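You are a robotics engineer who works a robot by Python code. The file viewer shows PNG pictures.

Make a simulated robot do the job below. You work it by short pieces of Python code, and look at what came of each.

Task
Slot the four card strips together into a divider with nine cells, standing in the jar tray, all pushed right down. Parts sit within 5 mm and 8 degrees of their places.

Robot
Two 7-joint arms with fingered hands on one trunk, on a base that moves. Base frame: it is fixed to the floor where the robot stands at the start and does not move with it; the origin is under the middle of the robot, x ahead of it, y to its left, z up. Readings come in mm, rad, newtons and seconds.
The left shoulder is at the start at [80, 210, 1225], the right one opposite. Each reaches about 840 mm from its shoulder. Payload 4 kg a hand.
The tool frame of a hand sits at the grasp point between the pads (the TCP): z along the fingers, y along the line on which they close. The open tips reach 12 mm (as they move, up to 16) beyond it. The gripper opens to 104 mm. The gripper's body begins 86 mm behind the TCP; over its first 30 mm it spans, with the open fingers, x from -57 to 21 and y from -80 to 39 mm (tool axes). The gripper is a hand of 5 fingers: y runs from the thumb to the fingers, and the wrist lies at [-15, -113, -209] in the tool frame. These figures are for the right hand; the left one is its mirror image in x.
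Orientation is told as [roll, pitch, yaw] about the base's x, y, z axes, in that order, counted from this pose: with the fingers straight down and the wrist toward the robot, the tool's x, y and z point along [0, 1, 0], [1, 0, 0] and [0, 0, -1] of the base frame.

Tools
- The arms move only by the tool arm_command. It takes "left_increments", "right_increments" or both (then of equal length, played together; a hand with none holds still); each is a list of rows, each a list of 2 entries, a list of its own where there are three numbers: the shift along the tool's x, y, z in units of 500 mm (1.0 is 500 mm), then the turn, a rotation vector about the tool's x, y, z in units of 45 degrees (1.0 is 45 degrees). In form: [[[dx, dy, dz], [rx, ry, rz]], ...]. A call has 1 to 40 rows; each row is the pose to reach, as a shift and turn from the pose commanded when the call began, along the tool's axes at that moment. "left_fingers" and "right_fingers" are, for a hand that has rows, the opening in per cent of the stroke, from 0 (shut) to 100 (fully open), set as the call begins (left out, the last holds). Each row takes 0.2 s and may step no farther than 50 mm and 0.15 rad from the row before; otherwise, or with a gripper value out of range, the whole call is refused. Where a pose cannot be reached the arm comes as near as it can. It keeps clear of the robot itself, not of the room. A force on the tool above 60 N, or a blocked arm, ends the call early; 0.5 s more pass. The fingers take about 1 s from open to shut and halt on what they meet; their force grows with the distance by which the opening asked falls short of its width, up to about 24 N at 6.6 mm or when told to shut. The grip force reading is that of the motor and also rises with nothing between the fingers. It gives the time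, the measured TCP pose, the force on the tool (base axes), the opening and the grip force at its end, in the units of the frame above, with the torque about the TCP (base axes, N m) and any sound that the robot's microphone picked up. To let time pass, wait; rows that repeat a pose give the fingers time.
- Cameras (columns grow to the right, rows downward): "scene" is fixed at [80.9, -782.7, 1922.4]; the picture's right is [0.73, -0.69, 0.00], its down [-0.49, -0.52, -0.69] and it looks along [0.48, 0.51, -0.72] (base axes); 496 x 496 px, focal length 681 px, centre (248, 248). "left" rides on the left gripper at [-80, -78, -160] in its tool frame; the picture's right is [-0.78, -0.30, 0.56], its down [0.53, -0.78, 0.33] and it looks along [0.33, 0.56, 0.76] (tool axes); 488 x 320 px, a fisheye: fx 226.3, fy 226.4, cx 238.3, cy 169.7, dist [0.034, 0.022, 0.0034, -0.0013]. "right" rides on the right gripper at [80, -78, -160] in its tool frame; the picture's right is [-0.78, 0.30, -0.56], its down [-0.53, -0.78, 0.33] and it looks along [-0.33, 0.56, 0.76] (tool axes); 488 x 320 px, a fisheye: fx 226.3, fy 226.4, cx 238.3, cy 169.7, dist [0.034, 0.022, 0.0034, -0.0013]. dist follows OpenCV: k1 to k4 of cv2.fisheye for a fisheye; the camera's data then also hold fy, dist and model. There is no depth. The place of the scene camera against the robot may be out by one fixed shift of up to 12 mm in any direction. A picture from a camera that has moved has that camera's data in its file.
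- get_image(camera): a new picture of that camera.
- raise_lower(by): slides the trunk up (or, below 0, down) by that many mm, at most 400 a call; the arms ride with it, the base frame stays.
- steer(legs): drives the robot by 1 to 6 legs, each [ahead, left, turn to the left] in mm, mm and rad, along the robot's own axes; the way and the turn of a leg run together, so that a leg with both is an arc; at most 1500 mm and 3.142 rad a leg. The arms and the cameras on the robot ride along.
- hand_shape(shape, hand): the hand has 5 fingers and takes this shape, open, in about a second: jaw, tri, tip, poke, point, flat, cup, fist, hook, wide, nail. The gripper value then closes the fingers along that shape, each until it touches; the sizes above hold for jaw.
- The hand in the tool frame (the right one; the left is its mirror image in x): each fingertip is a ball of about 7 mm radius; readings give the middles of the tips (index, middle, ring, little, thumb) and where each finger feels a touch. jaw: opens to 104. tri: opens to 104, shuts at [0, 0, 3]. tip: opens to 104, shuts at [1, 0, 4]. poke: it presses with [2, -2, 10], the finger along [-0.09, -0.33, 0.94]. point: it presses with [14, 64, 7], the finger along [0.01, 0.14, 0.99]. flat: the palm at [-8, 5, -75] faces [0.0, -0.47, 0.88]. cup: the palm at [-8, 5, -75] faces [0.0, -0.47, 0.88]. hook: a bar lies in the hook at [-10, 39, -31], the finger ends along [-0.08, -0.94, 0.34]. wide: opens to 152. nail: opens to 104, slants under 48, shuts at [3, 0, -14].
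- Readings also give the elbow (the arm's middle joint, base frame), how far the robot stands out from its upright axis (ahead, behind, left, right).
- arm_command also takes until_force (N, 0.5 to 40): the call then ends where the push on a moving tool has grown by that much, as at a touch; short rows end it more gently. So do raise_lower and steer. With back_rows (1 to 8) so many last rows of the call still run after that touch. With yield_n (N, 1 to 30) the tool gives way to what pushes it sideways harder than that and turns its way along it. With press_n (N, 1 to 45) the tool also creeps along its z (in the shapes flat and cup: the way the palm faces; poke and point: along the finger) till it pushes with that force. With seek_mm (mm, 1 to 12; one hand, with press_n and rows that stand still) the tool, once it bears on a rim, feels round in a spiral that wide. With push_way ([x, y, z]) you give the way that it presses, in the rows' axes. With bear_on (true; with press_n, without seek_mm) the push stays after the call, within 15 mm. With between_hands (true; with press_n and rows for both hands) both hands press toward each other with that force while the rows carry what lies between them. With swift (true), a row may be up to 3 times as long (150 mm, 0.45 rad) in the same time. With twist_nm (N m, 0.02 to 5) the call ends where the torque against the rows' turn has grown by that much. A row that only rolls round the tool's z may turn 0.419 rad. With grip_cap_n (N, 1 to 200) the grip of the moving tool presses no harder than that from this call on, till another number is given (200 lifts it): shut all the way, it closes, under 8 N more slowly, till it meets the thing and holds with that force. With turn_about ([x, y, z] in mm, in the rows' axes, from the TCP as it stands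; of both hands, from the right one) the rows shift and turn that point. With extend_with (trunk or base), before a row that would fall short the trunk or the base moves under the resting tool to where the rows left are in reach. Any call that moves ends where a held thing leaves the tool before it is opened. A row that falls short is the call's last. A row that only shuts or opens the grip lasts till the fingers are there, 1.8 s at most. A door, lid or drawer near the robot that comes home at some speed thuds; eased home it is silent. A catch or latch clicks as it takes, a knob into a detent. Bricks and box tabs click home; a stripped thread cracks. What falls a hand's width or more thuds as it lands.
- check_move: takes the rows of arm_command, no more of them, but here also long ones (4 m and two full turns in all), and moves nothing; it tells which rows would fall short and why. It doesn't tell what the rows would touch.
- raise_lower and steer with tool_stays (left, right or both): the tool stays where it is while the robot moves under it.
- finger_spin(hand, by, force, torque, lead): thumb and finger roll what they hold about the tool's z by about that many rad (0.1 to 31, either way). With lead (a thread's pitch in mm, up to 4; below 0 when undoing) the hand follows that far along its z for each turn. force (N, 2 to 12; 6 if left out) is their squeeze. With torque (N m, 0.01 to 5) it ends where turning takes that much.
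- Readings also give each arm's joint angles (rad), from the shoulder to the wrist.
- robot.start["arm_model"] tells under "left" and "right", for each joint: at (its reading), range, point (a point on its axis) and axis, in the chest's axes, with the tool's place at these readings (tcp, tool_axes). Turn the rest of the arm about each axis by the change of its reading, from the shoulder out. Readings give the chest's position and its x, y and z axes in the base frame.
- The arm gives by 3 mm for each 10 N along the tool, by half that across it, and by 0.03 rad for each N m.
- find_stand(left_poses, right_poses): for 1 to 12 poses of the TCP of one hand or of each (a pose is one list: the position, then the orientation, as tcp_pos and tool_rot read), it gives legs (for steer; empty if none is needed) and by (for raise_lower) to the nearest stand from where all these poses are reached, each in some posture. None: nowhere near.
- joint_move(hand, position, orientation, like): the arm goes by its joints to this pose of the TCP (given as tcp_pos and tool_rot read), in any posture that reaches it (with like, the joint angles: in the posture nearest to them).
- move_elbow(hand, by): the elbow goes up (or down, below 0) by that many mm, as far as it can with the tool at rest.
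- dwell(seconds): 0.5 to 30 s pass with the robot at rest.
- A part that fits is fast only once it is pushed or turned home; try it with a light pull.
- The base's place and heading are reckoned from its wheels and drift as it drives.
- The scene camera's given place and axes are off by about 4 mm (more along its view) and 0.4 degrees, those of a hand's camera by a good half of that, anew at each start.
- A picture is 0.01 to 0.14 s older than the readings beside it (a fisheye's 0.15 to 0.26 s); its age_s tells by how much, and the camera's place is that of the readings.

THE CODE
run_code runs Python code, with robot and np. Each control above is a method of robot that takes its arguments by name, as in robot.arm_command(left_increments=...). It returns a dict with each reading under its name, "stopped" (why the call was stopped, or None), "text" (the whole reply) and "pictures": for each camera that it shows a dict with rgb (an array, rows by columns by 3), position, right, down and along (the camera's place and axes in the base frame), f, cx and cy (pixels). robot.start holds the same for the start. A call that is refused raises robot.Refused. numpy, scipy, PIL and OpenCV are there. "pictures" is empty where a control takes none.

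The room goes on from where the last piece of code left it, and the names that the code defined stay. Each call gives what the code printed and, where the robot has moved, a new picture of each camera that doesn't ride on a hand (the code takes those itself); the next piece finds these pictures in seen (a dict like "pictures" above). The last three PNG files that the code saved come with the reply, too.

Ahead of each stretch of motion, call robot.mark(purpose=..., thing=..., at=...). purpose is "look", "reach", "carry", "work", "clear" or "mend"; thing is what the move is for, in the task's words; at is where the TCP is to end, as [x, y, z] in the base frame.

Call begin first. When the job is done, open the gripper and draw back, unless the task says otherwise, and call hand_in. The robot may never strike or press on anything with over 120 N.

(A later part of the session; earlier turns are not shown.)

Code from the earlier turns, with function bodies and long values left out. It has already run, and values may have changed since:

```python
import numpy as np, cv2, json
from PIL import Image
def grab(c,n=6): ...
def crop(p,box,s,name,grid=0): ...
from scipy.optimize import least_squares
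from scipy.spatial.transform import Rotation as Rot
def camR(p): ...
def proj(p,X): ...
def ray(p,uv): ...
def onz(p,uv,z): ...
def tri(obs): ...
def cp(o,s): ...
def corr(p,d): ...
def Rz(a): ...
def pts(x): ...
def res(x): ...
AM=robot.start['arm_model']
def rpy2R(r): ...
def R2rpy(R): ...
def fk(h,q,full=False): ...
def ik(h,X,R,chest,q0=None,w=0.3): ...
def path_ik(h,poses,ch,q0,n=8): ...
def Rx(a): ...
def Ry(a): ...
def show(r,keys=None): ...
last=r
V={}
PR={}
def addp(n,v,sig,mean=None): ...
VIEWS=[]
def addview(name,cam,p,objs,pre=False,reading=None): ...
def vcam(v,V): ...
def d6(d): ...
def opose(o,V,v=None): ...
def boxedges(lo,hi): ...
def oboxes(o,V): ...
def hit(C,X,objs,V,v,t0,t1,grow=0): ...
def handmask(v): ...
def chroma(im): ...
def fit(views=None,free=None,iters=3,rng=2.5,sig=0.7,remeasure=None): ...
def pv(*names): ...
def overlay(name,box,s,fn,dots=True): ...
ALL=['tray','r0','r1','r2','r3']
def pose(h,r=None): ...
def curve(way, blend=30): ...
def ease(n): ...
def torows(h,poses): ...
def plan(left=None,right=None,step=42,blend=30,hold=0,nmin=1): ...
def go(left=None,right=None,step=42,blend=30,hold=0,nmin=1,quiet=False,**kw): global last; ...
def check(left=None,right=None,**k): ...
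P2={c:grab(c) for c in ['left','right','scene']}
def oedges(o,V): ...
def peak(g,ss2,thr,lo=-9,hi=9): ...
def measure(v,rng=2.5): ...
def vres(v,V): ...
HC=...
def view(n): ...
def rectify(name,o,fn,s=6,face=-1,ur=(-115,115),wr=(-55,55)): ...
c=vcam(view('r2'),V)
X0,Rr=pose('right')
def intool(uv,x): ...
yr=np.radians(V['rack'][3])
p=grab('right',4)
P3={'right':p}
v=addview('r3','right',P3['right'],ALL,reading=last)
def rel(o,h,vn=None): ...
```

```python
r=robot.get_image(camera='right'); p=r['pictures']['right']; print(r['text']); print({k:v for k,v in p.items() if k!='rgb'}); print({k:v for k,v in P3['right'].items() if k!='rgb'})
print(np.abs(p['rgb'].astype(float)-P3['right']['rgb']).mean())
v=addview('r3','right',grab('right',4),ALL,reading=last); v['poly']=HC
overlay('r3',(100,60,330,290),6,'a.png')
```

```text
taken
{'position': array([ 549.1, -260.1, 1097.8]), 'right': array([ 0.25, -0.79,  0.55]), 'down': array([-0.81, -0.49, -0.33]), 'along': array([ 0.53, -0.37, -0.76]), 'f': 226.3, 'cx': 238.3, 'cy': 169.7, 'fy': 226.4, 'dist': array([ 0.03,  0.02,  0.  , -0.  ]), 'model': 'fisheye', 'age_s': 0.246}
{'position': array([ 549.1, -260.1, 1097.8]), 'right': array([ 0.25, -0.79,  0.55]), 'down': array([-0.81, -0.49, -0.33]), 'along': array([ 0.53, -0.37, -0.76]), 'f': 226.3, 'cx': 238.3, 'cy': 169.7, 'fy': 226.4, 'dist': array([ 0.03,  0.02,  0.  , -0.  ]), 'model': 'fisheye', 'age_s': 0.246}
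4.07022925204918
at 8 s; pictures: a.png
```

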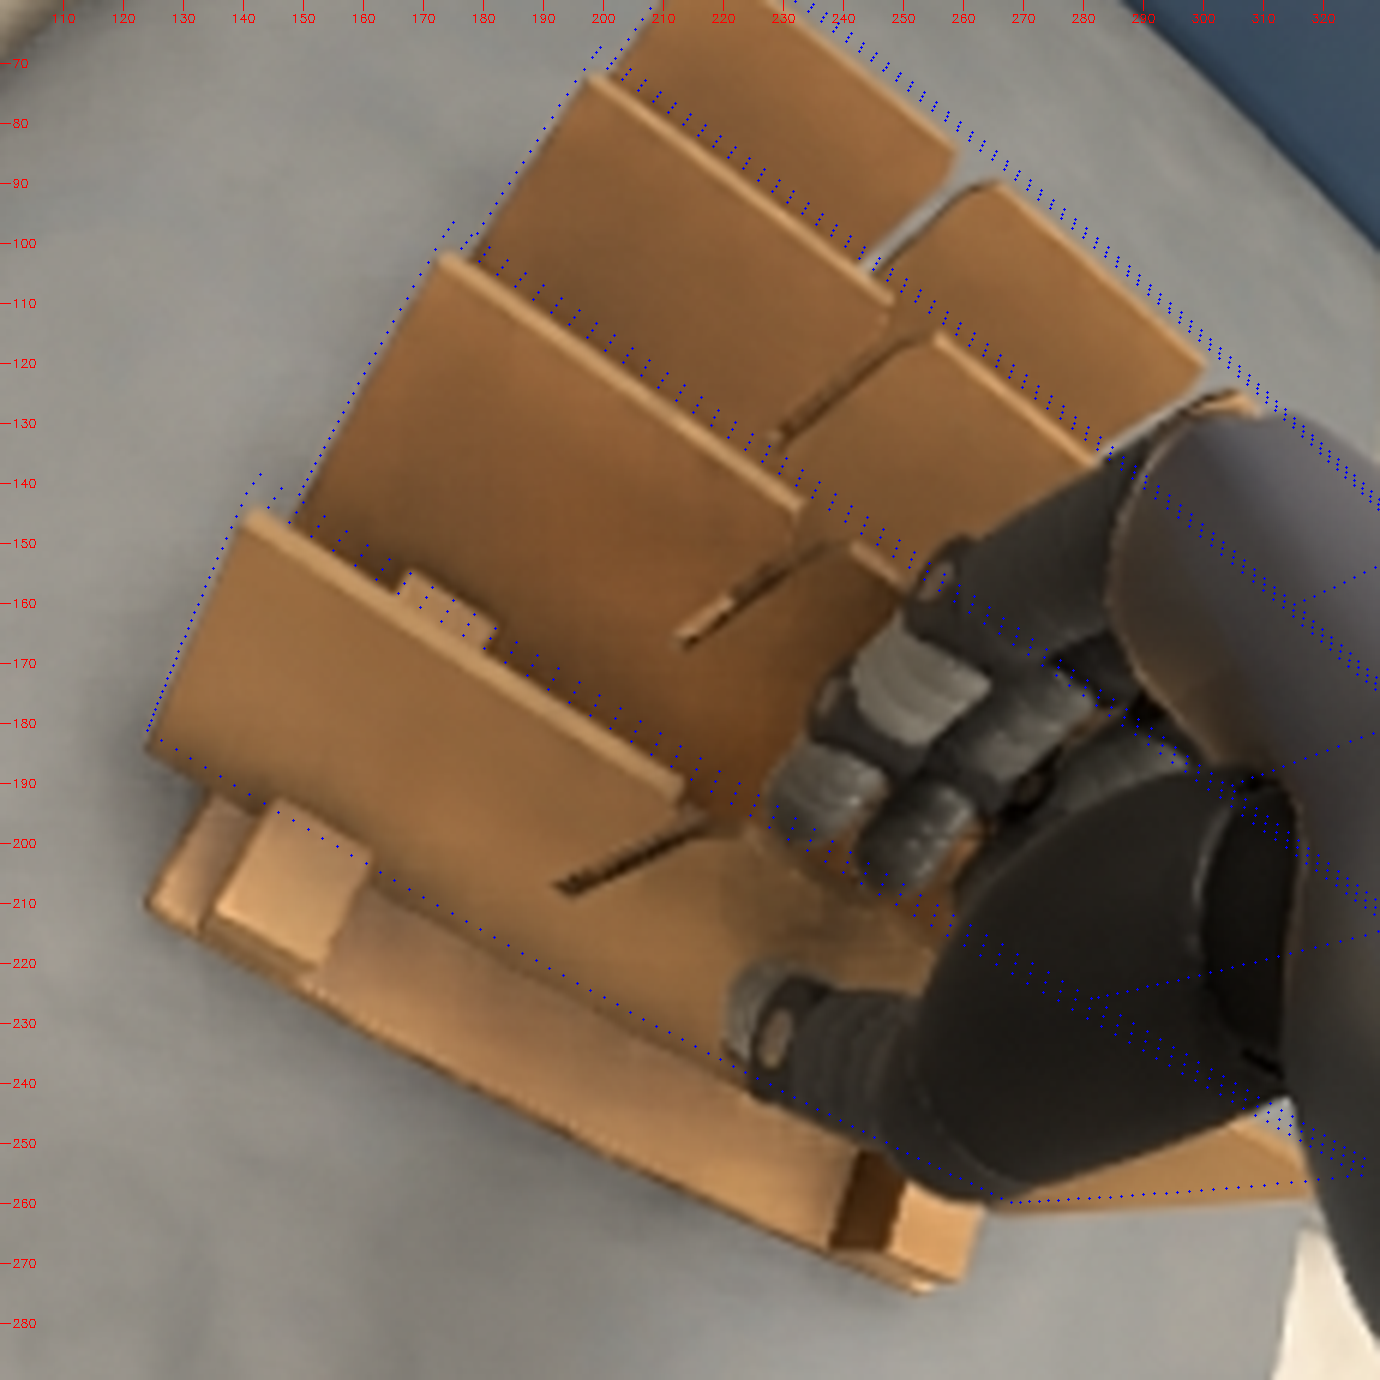

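```python
VSIG=np.array([1.2,1.2,1.2,.15,.15,.15])
for n in V:
    if n.startswith('v_'): PR[n]=(np.zeros(6),VSIG)
_addview=addview
def addview(name,cam,p,objs,pre=False,reading=None,poly=None):
    v=_addview(name,cam,p,objs,pre,reading)
    if cam!='scene': PR['v_'+name]=(np.zeros(6),VSIG); v['poly']=HC if poly is None else poly
    return v
V['v_r3'][:3]=np.array([0,0,4.])@camR(view('r3')['p'])
fit(['r3'],['v_r3'],rng=3.5,iters=2)
fit(rng=2,iters=2)
pv('c_right','c_left','c_scene','drift','tray','traydim','sdim','rack','r0')
for v in VIEWS:
    if v['cam']!='scene': print(v['name'],camR(v['p'])@V['v_'+v['name']][:3],camR(v['p'])@V['v_'+v['name']][3:])
overlay('r3',(100,60,330,290),6,'a.png')
def toolpose(vn,V=V):
    # tool pose as corrected by the view's fit
    v=view(vn); X0,Rr=pose(v['cam'],v['reading']); a=corr(v['p'],V['c_'+v['cam']]); b=corr(a,V['v_'+vn]); D=camR(b)@camR(a).T
    return b['position']+D@(X0-a['position']),D@Rr
X0,Rr=toolpose('r3'); t,R=opose('r0',V); print(X0,(t-X0)@Rr)
```

```text
r3 98 rms 0.11 | 
s0 295 rms 0.14 | l0 238 rms 0.18 | r0 186 rms 0.12 | l1 148 rms 0.13 | r1 164 rms 0.13 | r2 105 rms 0.12 | l2 40 rms 0.14 | r3 97 rms 0.09 | 
c_right [-1.4  -0.82 -1.27 -0.02 -0.06  0.05] +- [1.47 1.56 1.67 0.14 0.13 0.13]
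c_left [-0.84  0.54  1.14 -0.05 -0.05 -0.01] +- [1.43 1.38 1.77 0.14 0.14 0.15]
c_scene [ 1.41 -0.01 -3.01  0.22 -0.12 -0.43] +- [3.78 3.86 3.96 0.16 0.15 0.17]
drift [ 0.47 -0.38  0.05] +- [1.2  1.44 0.12]
tray [695.28 -26.3  906.46  -3.34] +- [1.32 1.29 2.14 0.17]
traydim [214.73   3.    49.99] +- [0.81 0.5  4.  ]
sdim [206.83   3.17  94.95] +- [0.83 0.29 2.99]
rack [ 621.51 -351.89  905.54   -3.35] +- [1.57 1.83 2.48 0.22]
r0 [-0.11  0.04  0.01  0.    0.14 -0.01] +- [0.48 0.8  0.19 0.05 0.41 0.18]
l0 [ 0.17  0.05 -0.23] [ 0.01 -0.01 -0.02]
r0 [ 0.01 -0.13  0.03] [ 0.03  0.08 -0.03]
l1 [-0.55 -0.05  0.04] [0.   0.09 0.02]
r1 [-2.4   0.11  0.08] [ 0.03  0.   -0.03]
r2 [ 1.01 -0.5  -1.61] [-0.04  0.08  0.01]
l2 [ 0.42 -0.47  0.09] [-0.07 -0.02  0.03]
r3 [1.34 1.03 1.55] [ 0.01 -0.14  0.02]
[ 624.56 -343.12  939.92] [-8.98 -2.74 34.33]
at 8 s; pictures: a.png
```

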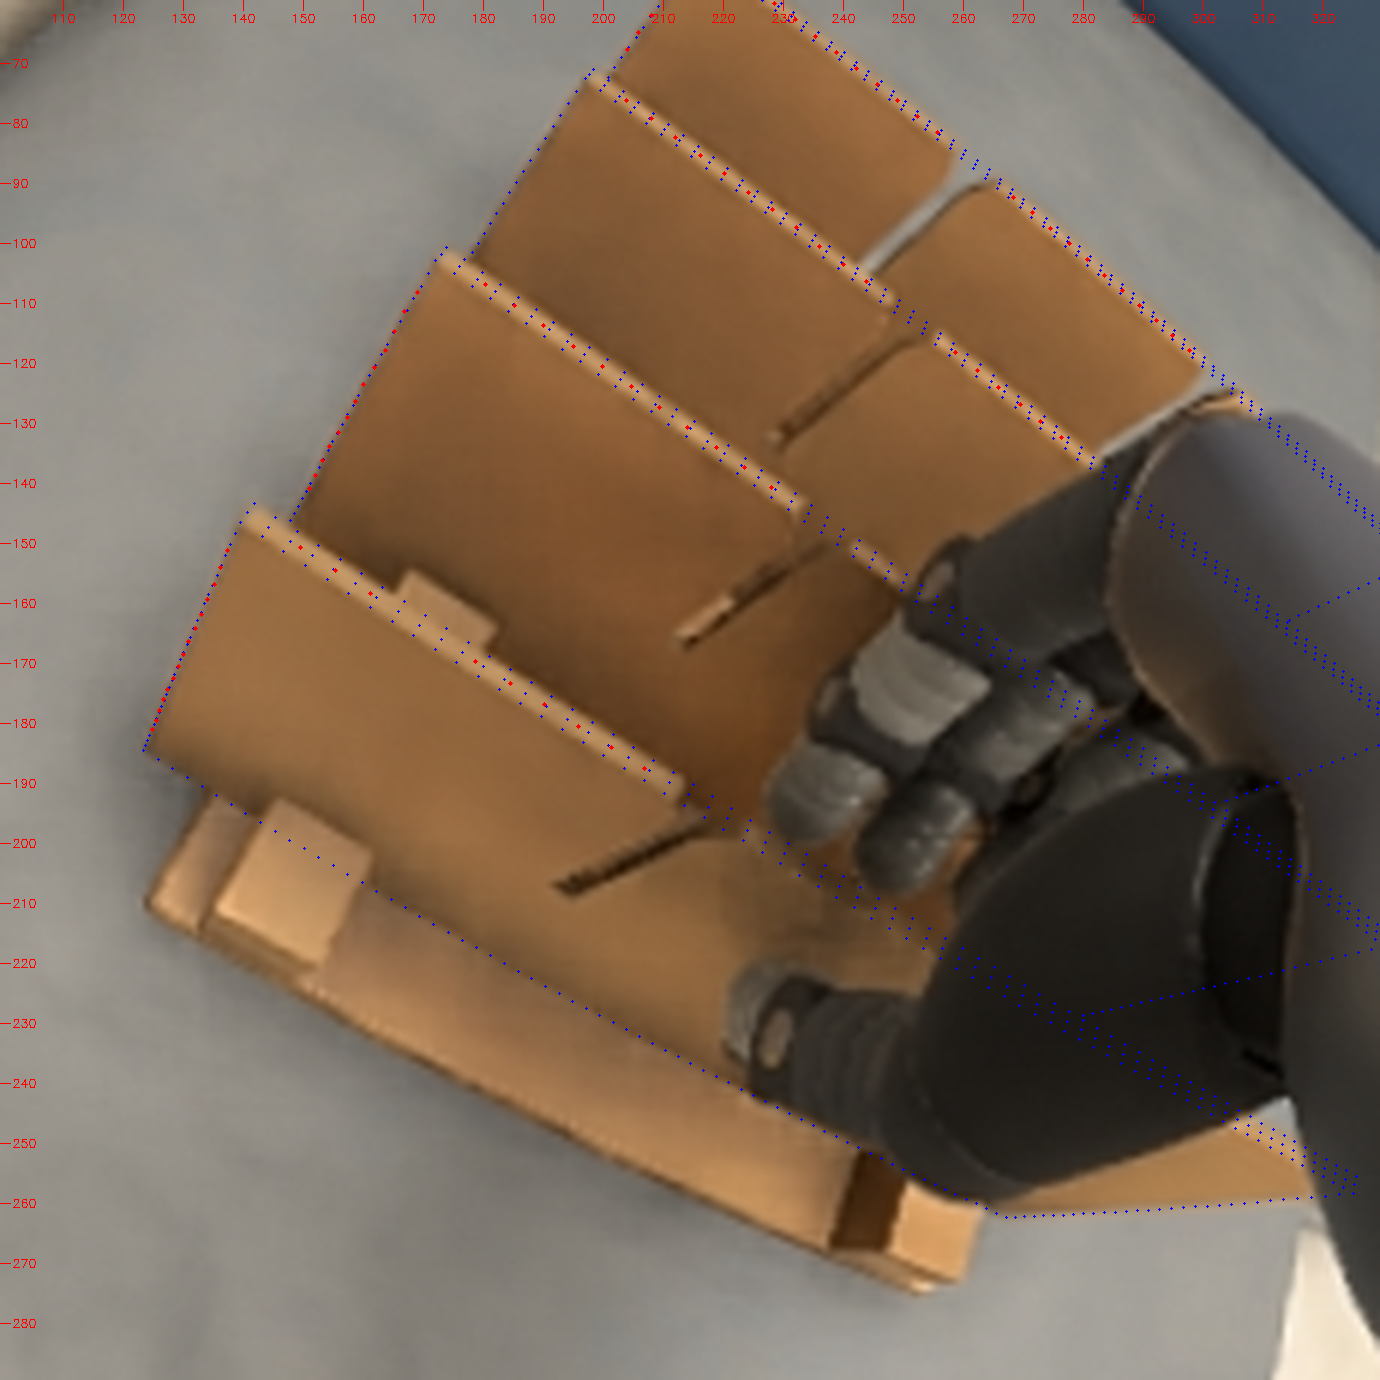

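```python
def raw(h,rows,**kw):
    global last
    inc=[[(np.array(r[:3],float)/500).tolist(),(np.array(r[3:6] if len(r)>3 else [0,0,0],float)/45).tolist()] for r in rows]
    r=robot.arm_command(**{h+'_increments':inc},**kw); last=r; rep(r,[h]); return r
def rep(r,hs=('left','right')):
    print('stopped:',r['stopped'])
    for l in r['text'].split('\n'):
        if l.startswith(('trunk','robot x','stands','chest axes','left joints','right joints')): continue
        if l.startswith(('left_','right_')) and (not l.startswith(tuple(hs)) or '_shape' in l): continue
        print(l)
robot.mark(purpose='reach',thing='first card strip',at=[621,-344,939])
raw('right',[[0,-2,0]]*4,right_fingers=0,grip_cap_n=15)
v=addview('r4','right',grab('right',4),ALL,reading=last)
V['v_r4']=V['v_r3'].copy()
fit(['r4'],['v_r4','r0'],rng=3.5,iters=3); pv('r0','v_r4')
overlay('r4',(100,60,330,290),6,'a.png')
X0,Rr=toolpose('r4'); t,R=opose('r0',V); print(X0,(t-X0)@Rr)
```

```text
stopped: None
time_s: 9.6
right_tcp_pos: [620.9, -343.6, 937.7]
right_tool_rot: [0.0, -0.001, -0.06]
right_wrist_force: [-0.2, 0.1, 0.2]
right_mean force: [0.09, 0.09, 0.03]
right_wrist_torque: [-0.02, -0.01, 0.06]
right_gripper_width: 0.2
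right_gripper_force: 15.1
right_fingertips: [[5.6, 4.7, 4.3], [-11.0, 4.6, 4.1], [-28.2, 4.8, 1.3], [-43.0, 5.5, -11.7], [-0.7, -9.9, 3.4]]
right_touch: [[5.2, -1.5, 3.9], [-11.3, -0.6, 4.6], [-27.7, -1.3, 1.2], -, [0.1, -4.3, 2.7]]
right_joint angles: [1.148, 0.527, -0.848, 1.888, 0.496, -1.548, -0.012]
right_elbow: [268.1, -340.9, 959.3]
chest position: [152.0, -1.0, 1224.3]
r4 102 rms 0.25 | 
r0 [-0.49  0.04 -0.02  0.   -0.3   0.06] +- [0.51 0.29 0.2  0.05 0.57 0.26]
v_r4 [-0.6  -1.06  0.25  0.06 -0.01  0.05] +- [0.5  0.46 0.72 0.12 0.11 0.1 ]
[ 621.91 -342.56  937.54] [-9.33 -0.39 32.01]
at 10 s; pictures: scene, a.png
```

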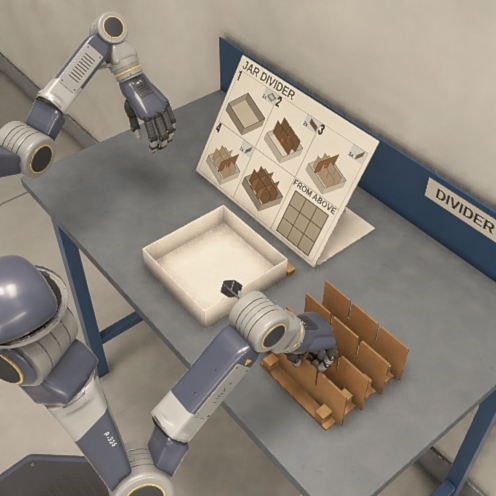

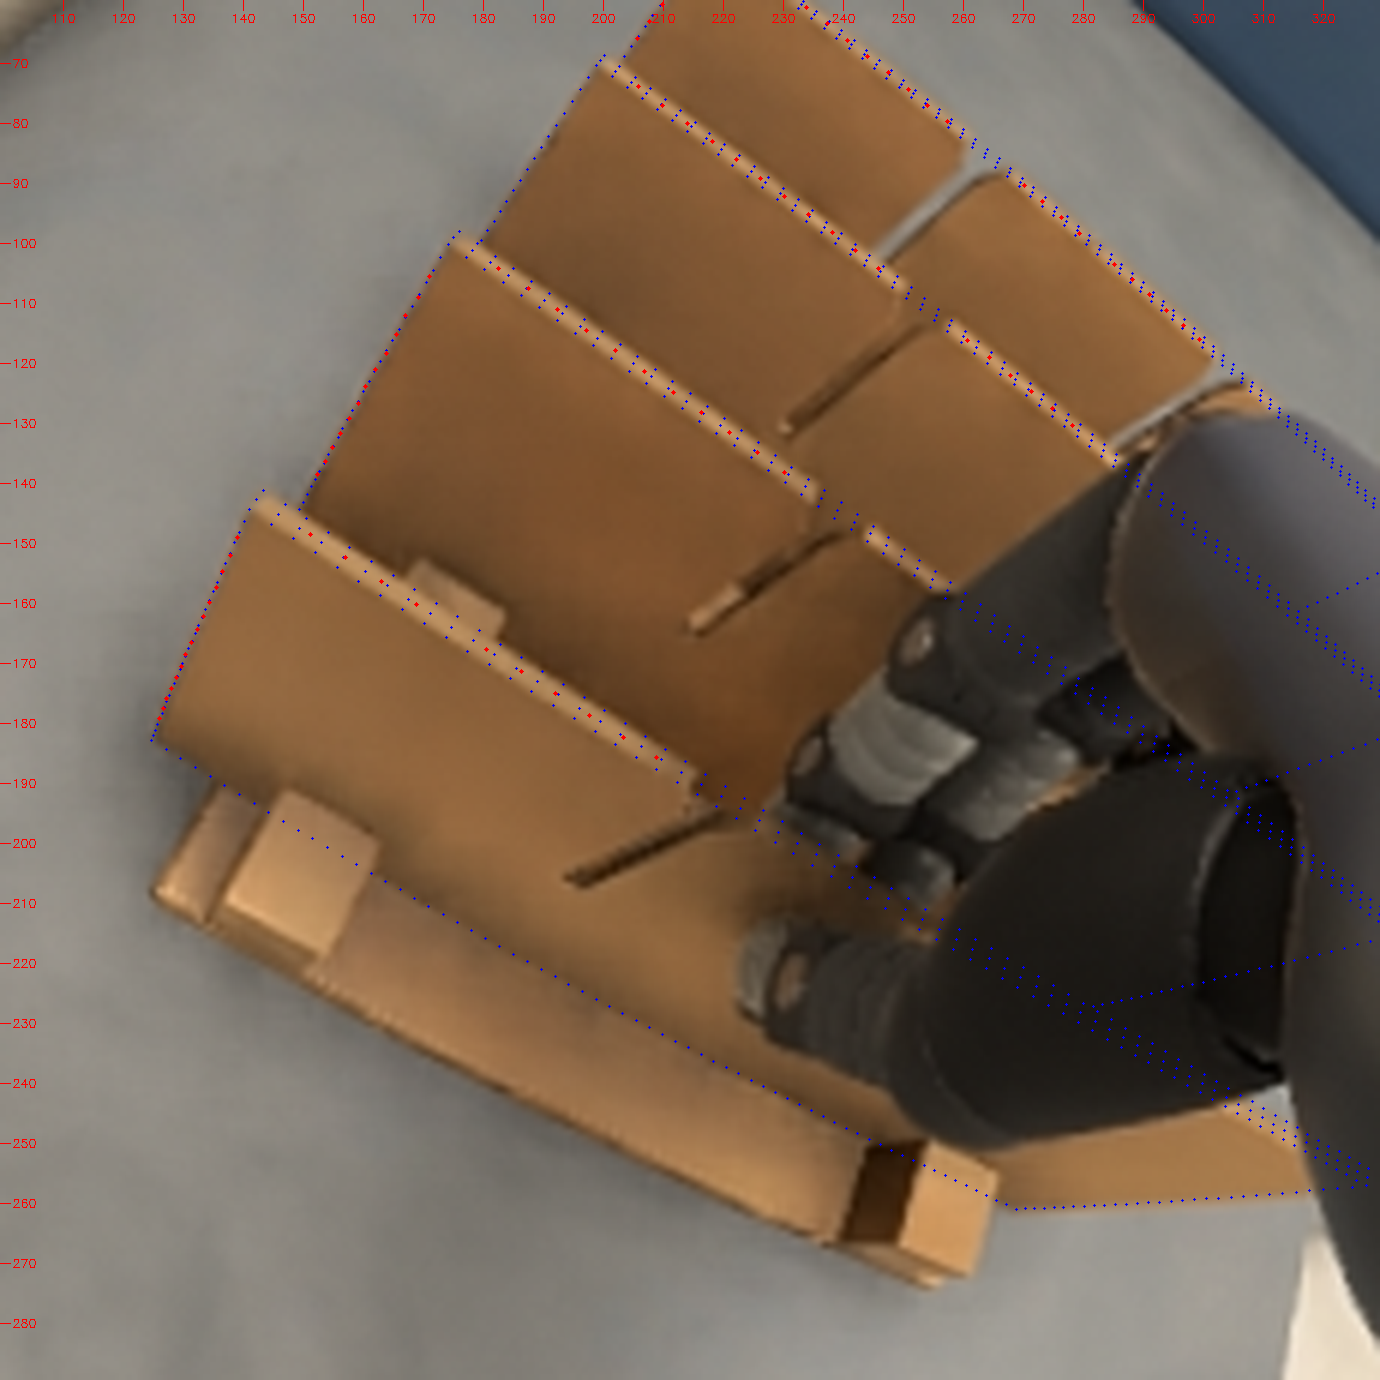

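```python
ch=np.array([152,-1,1224.])
def camclear(h,q):
    X,R,J=fk(h,q,True); cam=X+R@[(-80 if h=='left' else 80),-78,-160]; wr=X+R@[(15 if h=='left' else -15),-113,-209]; el=J[3][0]
    a=J[4][0]; d=wr-a; s=np.clip((cam-a)@d/(d@d),0,1); return np.linalg.norm(cam-a-s*d),el+ch
print(camclear('left',last['left_joint angles']))
def ik2(h,X,R,q0,fix):
    rg=np.array(AM[h]['range'])
    def f(q):
        x,r=fk(h,q); return np.r_[x-(np.array(X)-ch),200*Rot.from_matrix(r@R.T).as_rotvec(),20*(q[2]-fix)]
    s=least_squares(f,np.clip(q0,rg[:,0]+1e-3,rg[:,1]-1e-3),bounds=(rg[:,0],rg[:,1]),max_nfev=60)
    return s.x,np.linalg.norm(s.fun[:6]),np.min(np.minimum(s.x-rg[:,0],rg[:,1]-s.x))
for pit in [0,-.3,-.5]:
  for X in [[690,9,960],[690,-61,960]]:
    q=np.array(last['left_joint angles']); print('pitch',pit,X)
    for f in [-.5,0,.4,.8,1.2,1.6]:
        q,e,mg=ik2('left',X,rpy2R([0,0,-.058])@np.eye(3) if False else Rz(-.058)@Ry(pit)@rpy2R([0,0,-np.pi/2]),q,f); cc,el=camclear('left',q); print('  ',q,round(e,1),round(mg,2),round(cc),el.round())
```

```text
(np.float64(14.56171267859942), array([ 486.03,  299.96, 1096.52]))
pitch 0 [690, 9, 960]
   [ 0.07  0.97 -0.5   1.08  1.05 -1.68 -1.07] 0.0 0.33 67 [ 465.  236. 1040.]
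   [-0.18  0.92 -0.    1.08  0.67 -1.84 -1.21] 0.0 0.17 47 [ 451.  169. 1026.]
   [-0.39  0.95  0.4   1.08  0.34 -1.92 -1.36] 0.0 0.09 31 [ 442.  115. 1035.]
   [-0.56  1.05  0.8   1.08 -0.03 -1.95 -1.55] 0.0 0.06 21 [ 436.   63. 1064.]
   [-0.69  1.23  1.2   1.08 -0.45 -1.9  -1.77] 0.0 0.11 34 [ 434.   19. 1117.]
   [-0.73  1.46  1.6   1.08 -0.89 -1.75 -1.96] 0.0 0.25 57 [ 438.   -2. 1191.]
pitch 0 [690, -61, 960]
   [-0.09  1.02 -0.5   0.98  1.02 -1.58 -1.  ] 0.0 0.43 78 [ 476.  198. 1053.]
   [-0.32  0.97 -0.    0.98  0.63 -1.72 -1.14] 0.0 0.28 60 [ 454.  136. 1039.]
   [-0.5   1.    0.4   0.98  0.3  -1.8  -1.28] 0.0 0.21 46 [ 439.   86. 1048.]
   [-0.66  1.1   0.8   0.98 -0.06 -1.82 -1.45] 0.0 0.19 37 [ 426.   38. 1076.]
   [-0.77  1.26  1.2   0.98 -0.46 -1.77 -1.64] 0.0 0.24 42 [ 419.   -1. 1126.]
   [-0.81  1.46  1.6   0.98 -0.87 -1.64 -1.8 ] 0.0 0.37 59 [ 420.  -19. 1193.]
pitch -0.3 [690, 9, 960]
   [ 0.12  0.79 -0.5   1.4   0.88 -1.56 -1.15] 0.0 0.45 72 [ 427.  243. 1000.]
   [-0.2   0.73 -0.    1.4   0.6  -1.71 -1.31] 0.0 0.3 53 [411. 173. 988.]
   [-0.46  0.76  0.4   1.4   0.36 -1.79 -1.47] 0.0 0.22 39 [400. 118. 995.]
   [-0.69  0.88  0.8   1.4   0.07 -1.83 -1.68] 0.0 0.17 36 [ 392.   58. 1023.]
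   [-0.85  1.1   1.2   1.4  -0.3  -1.8  -1.94] 0.0 0.2 52 [ 389.   -0. 1082.]
   [-0.91  1.41  1.6   1.4  -0.73 -1.65 -2.22] 0.0 0.36 80 [ 395.  -35. 1177.]
pitch -0.3 [690, -61, 960]
   [-0.06  0.84 -0.5   1.31  0.82 -1.46 -1.05] 0.0 0.54 83 [ 441.  208. 1011.]
   [-0.35  0.78 -0.    1.31  0.53 -1.6  -1.22] 0.0 0.4 65 [414. 142. 998.]
   [-0.6   0.82  0.4   1.31  0.29 -1.67 -1.38] 0.0 0.33 53 [ 396.   88. 1006.]
   [-0.81  0.93  0.8   1.31  0.   -1.7  -1.58] 0.0 0.31 48 [ 379.   32. 1034.]
   [-0.96  1.14  1.2   1.31 -0.34 -1.66 -1.82] 0.0 0.35 58 [ 367.  -21. 1092.]
   [-1.01  1.42  1.6   1.31 -0.73 -1.51 -2.07] 0.0 0.5 80 [ 369.  -52. 1181.]
pitch -0.5 [690, 9, 960]
   [ 0.14  0.65 -0.5   1.57  0.77 -1.44 -1.24] 0.0 0.56 77 [394. 243. 975.]
   [-0.22  0.6  -0.    1.57  0.56 -1.58 -1.41] 0.0 0.43 62 [378. 178. 965.]
   [-0.5   0.63  0.4   1.57  0.39 -1.65 -1.55] 0.0 0.36 53 [368. 126. 971.]
   [-0.76  0.74  0.8   1.57  0.17 -1.71 -1.74] 0.0 0.3 51 [360.  67. 994.]
   [-0.95  0.97  1.2   1.57 -0.14 -1.71 -2.02] 0.0 0.3 64 [ 356.    1. 1050.]
   [-1.02  1.33  1.6   1.57 -0.54 -1.59 -2.36] 0.0 0.42 91 [ 365.  -48. 1154.]
pitch -0.5 [690, -61, 960]
   [-0.05  0.71 -0.5   1.48  0.68 -1.36 -1.12] 0.0 0.65 87 [411. 211. 985.]
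   [-0.38  0.65 -0.    1.48  0.47 -1.47 -1.3 ] 0.0 0.53 73 [384. 148. 974.]
   [-0.65  0.69  0.4   1.48  0.29 -1.54 -1.46] 0.0 0.47 64 [365.  97. 981.]
   [-0.9   0.8   0.8   1.48  0.07 -1.57 -1.66] 0.0 0.43 61 [ 347.   41. 1006.]
   [-1.07  1.02  1.2   1.48 -0.22 -1.55 -1.92] 0.0 0.45 70 [ 333.  -20. 1062.]
   [-1.14  1.35  1.6   1.48 -0.57 -1.42 -2.23] 0.0 0.58 92 [ 334.  -64. 1161.]
at 10 s; pictures: none, as the robot has not moved
```

```python
def handcam(h,X,R):
    v=view('l1' if h=='left' else 'r1'); p=dict(v['p']); sx=-1 if h=='left' else 1
    p['position']=np.array(X)+R@[80*sx,-78,-160]
    if h=='left': ax=[[-0.777,-0.297,0.556],[0.535,-0.777,0.331],[0.333,0.555,0.762]]
    else: ax=[[-0.777,0.297,-0.556],[-0.535,-0.777,0.331],[-0.333,0.555,0.762]]
    p['right'],p['down'],p['along']=[R@np.array(a) for a in ax]; return p
K=np.array([[x,y,z] for x in (660,730) for y in (80,-130) for z in (860,1010)])
for X,rpy in [([740,250,1020],[0,0,-1.0]),([740,240,1020],[-.3,0,-.7]),([730,230,1020],[-.5,0,-.5]),([730,220,1030],[-.35,-.2,-.8]),([750,230,1010],[-.5,-.2,-.6])]:
    R=rpy2R(rpy); p=handcam('left',X,R); uv=proj(p,K); q,e,mg=ik('left',X,R,ch,last['left_joint angles'])
    print(X,rpy,p['position'].round(),'clear',round(camclear('left',q)[0]),q,round(mg,2)); print(uv.round().astype(int).tolist())
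```

```text
[740, 250, 1020] [0, 0, -1.0] [ 631.  272. 1180.] clear 88 [ 0.68  1.15 -0.76  1.14  1.27 -1.58 -0.8 ] 0.43
[[359, 122], [338, 50], [349, 34], [325, -33], [317, 126], [278, 64], [316, 42], [286, -18]]
[740, 240, 1020] [-0.3, 0, -0.7] [ 662.  268. 1196.] clear 103 [ 0.65  1.13 -0.68  1.04  1.27 -1.6  -0.48] 0.41
[[361, 174], [381, 109], [385, 90], [398, 23], [322, 160], [321, 94], [353, 82], [357, 17]]
[730, 230, 1020] [-0.5, 0, -0.5] [ 665.  273. 1199.] clear 109 [ 0.62  1.01 -0.5   1.11  1.19 -1.63 -0.26] 0.37
[[346, 208], [383, 153], [390, 136], [420, 77], [312, 185], [330, 122], [362, 120], [384, 60]]
[730, 220, 1030] [-0.35, -0.2, -0.8] [ 638.  286. 1189.] clear 97 [ 0.67  1.04 -0.6   1.09  1.4  -1.59 -0.61] 0.42
[[349, 202], [355, 131], [366, 122], [369, 57], [309, 193], [299, 124], [335, 118], [331, 56]]
[750, 230, 1010] [-0.5, -0.2, -0.6] [ 661.  299. 1170.] clear 102 [ 0.63  0.99 -0.49  1.    1.34 -1.53 -0.53] 0.47
[[361, 220], [391, 146], [391, 145], [410, 79], [323, 202], [334, 126], [361, 134], [373, 70]]
at 10 s; pictures: none, as the robot has not moved
```

```python
X0,Rr=pose('right'); yt=np.radians(V['tray'][3]); Rt=rpy2R([0,0,yt])
wr=[(X0+[0,0,105],Rr),([733,-60,1045],Rt),([733,-19.5,1002],Rt)]
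wl=[([750,230,1010],rpy2R([-.45,-.1,-.6]))]
robot.mark(purpose='carry',thing='first card strip',at=[733,-19.5,1002])
go(wl,wr,step=36,blend=30,hold=1)
P5={c:grab(c,4) for c in ['left','right','scene']}
for c in ['left','right']: crop(P5[c],(0,0,488,320),3,f'{c}2.png',20)
```

```text
stopped: None
time_s: 13.4
left_tcp_pos: [749.5, 230.2, 1011.1]
left_tool_rot: [-0.454, -0.109, -0.611]
left_wrist_force: [0.2, 1.3, -0.7]
left_wrist_torque: [0.03, 0.02, -0.06]
left_gripper_width: 41.8
left_gripper_force: 0.0
left_fingertips: [[-5.8, 27.2, 3.8], [10.5, 28.4, 4.3], [27.3, 28.7, -0.1], [42.9, 30.4, -12.3], [-0.5, -29.3, 3.0]]
left_joint angles: [0.33, 0.976, 0.091, 1.019, 0.808, -1.784, -0.593]
left_elbow: [456.3, 284.9, 1041.6]
right_tcp_pos: [731.8, -19.0, 1002.0]
right_tool_rot: [-0.007, 0.0, -0.058]
right_wrist_force: [0.8, -0.1, 0.5]
right_wrist_torque: [-0.01, 0.0, 0.01]
right_gripper_width: 0.1
right_gripper_force: 14.7
right_fingertips: [[5.4, 6.2, 4.7], [-11.2, 1.5, 2.3], [-26.7, 0.5, -1.1], [-42.4, 4.1, -13.3], [0.1, -1.8, 1.1]]
right_joint angles: [0.096, 1.045, -0.906, 1.428, 0.323, -1.66, 0.864]
right_elbow: [481.2, -250.4, 1066.9]
left joints allow a turn about the tool's z of: [0.873, -2.618]
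right joints allow a turn about the tool's z of: [0.873, -2.269]
chest position: [152.9, 1.1, 1224.7]
at 13 s; pictures: scene, left2.png, right2.png
```

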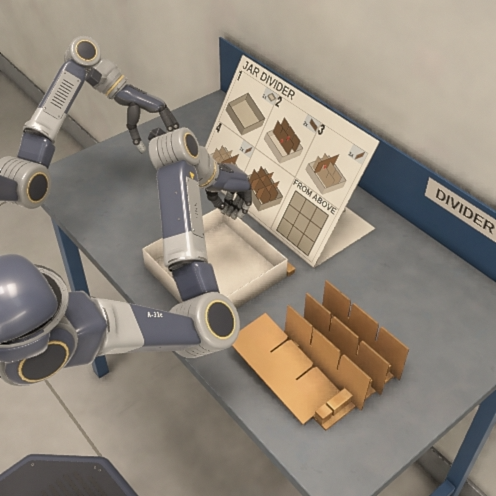

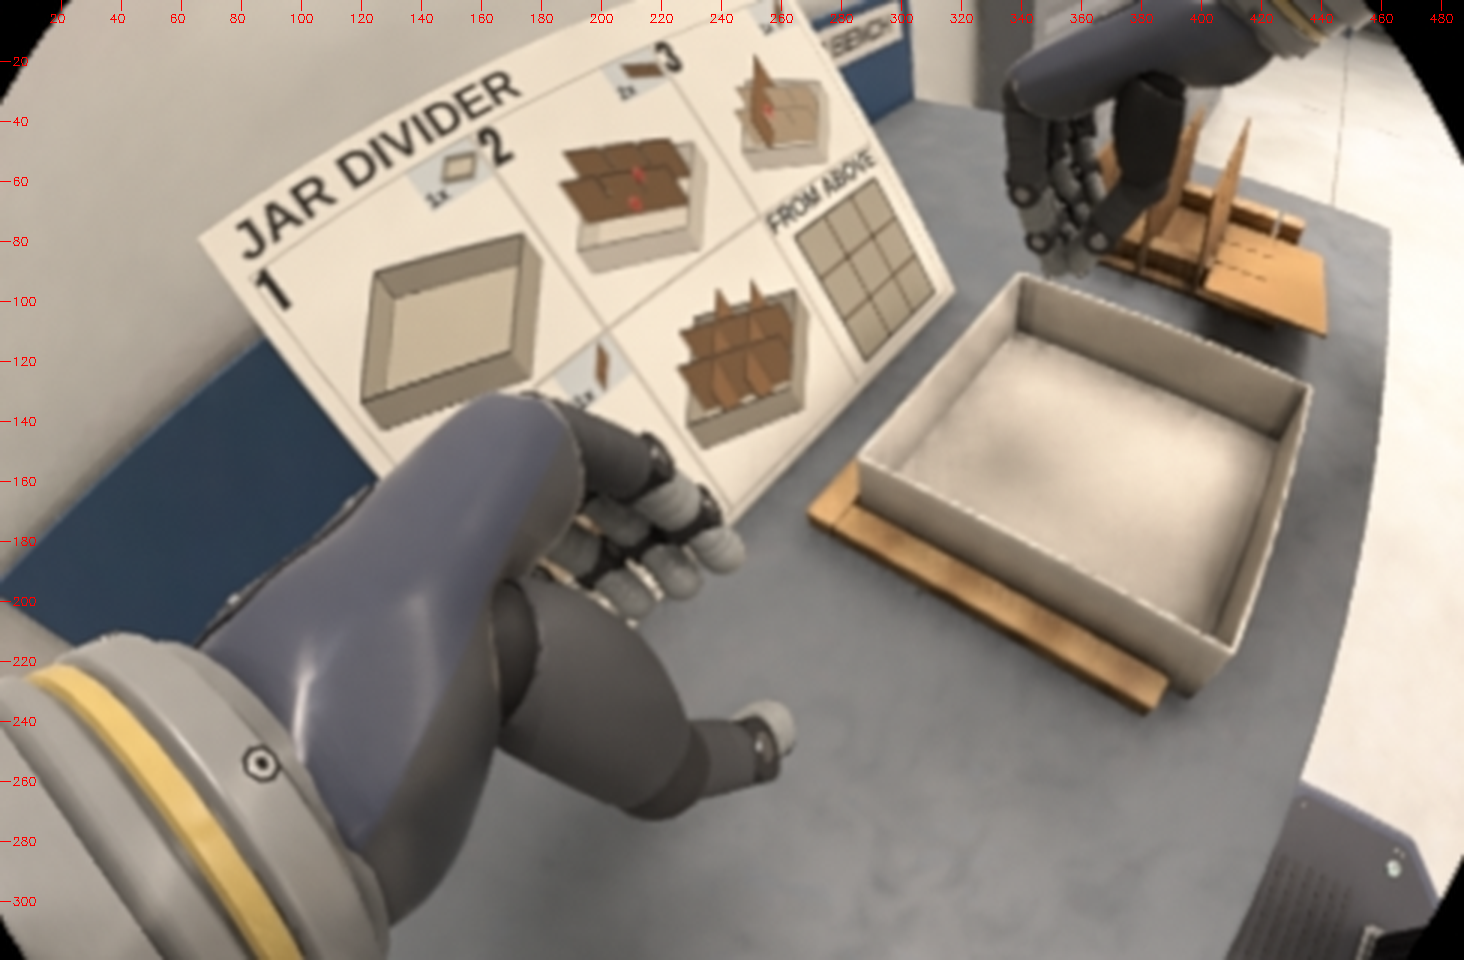

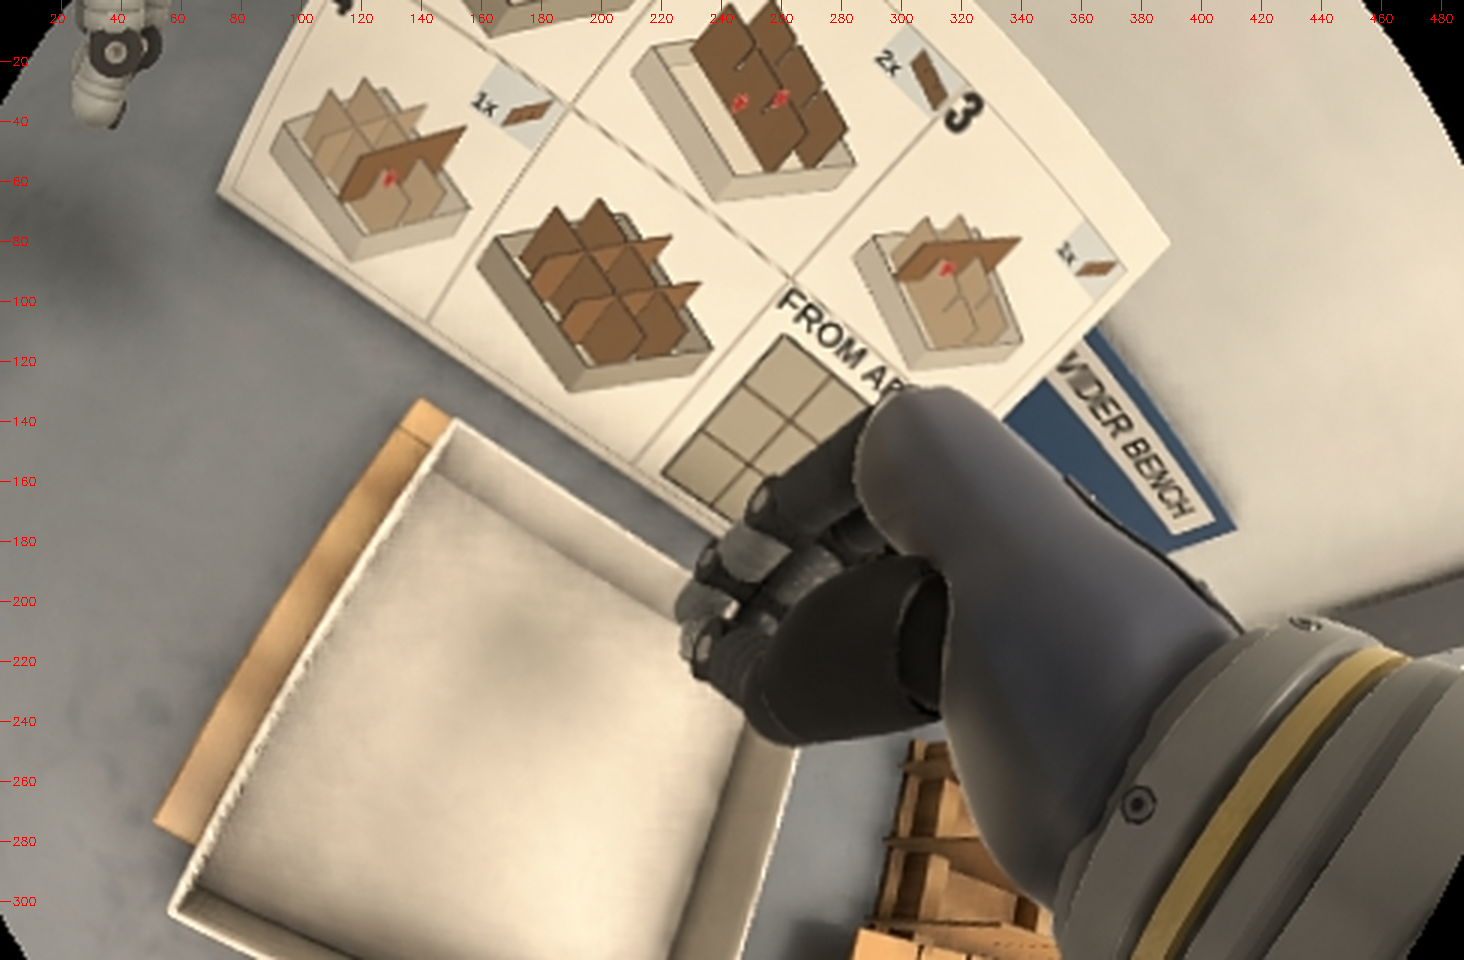

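```python
print(last['text'])
crop(P5['scene'],(220,270,420,440),7,'a.png',10)
crop(P5['left'],(340,20,470,140),10,'b.png',10)
crop(P5['right'],(260,230,380,320),10,'c.png',10)
```

```text
time_s: 13.4
left_tcp_pos: [749.5, 230.2, 1011.1]
left_tool_rot: [-0.454, -0.109, -0.611]
left_wrist_force: [0.2, 1.3, -0.7]
left_wrist_torque: [0.03, 0.02, -0.06]
left_gripper_width: 41.8
left_gripper_force: 0.0
left_shape: jaw
left_fingertips: [[-5.8, 27.2, 3.8], [10.5, 28.4, 4.3], [27.3, 28.7, -0.1], [42.9, 30.4, -12.3], [-0.5, -29.3, 3.0]]
left_joint angles: [0.33, 0.976, 0.091, 1.019, 0.808, -1.784, -0.593]
left_elbow: [456.3, 284.9, 1041.6]
right_tcp_pos: [731.8, -19.0, 1002.0]
right_tool_rot: [-0.007, 0.0, -0.058]
right_wrist_force: [0.8, -0.1, 0.5]
right_wrist_torque: [-0.01, 0.0, 0.01]
right_gripper_width: 0.1
right_gripper_force: 14.7
right_shape: jaw
right_fingertips: [[5.4, 6.2, 4.7], [-11.2, 1.5, 2.3], [-26.7, 0.5, -1.1], [-42.4, 4.1, -13.3], [0.1, -1.8, 1.1]]
right_joint angles: [0.096, 1.045, -0.906, 1.428, 0.323, -1.66, 0.864]
right_elbow: [481.2, -250.4, 1066.9]
left joints allow a turn about the tool's z of: [0.873, -2.618]
right joints allow a turn about the tool's z of: [0.873, -2.269]
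trunk travel left (down, up): [-600.0, 240.0]
robot x, y, heading: [152.7, 1.2, -0.009]
stands out: [675.0, 270.0, 451.0, 319.0]
chest position: [152.9, 1.1, 1224.7]
chest axes: [[1.0, -0.0034, -0.0033], [0.0034, 1.0, -0.0007], [0.0033, 0.0007, 1.0]]
at 13 s; pictures: a.png, b.png, c.png
```

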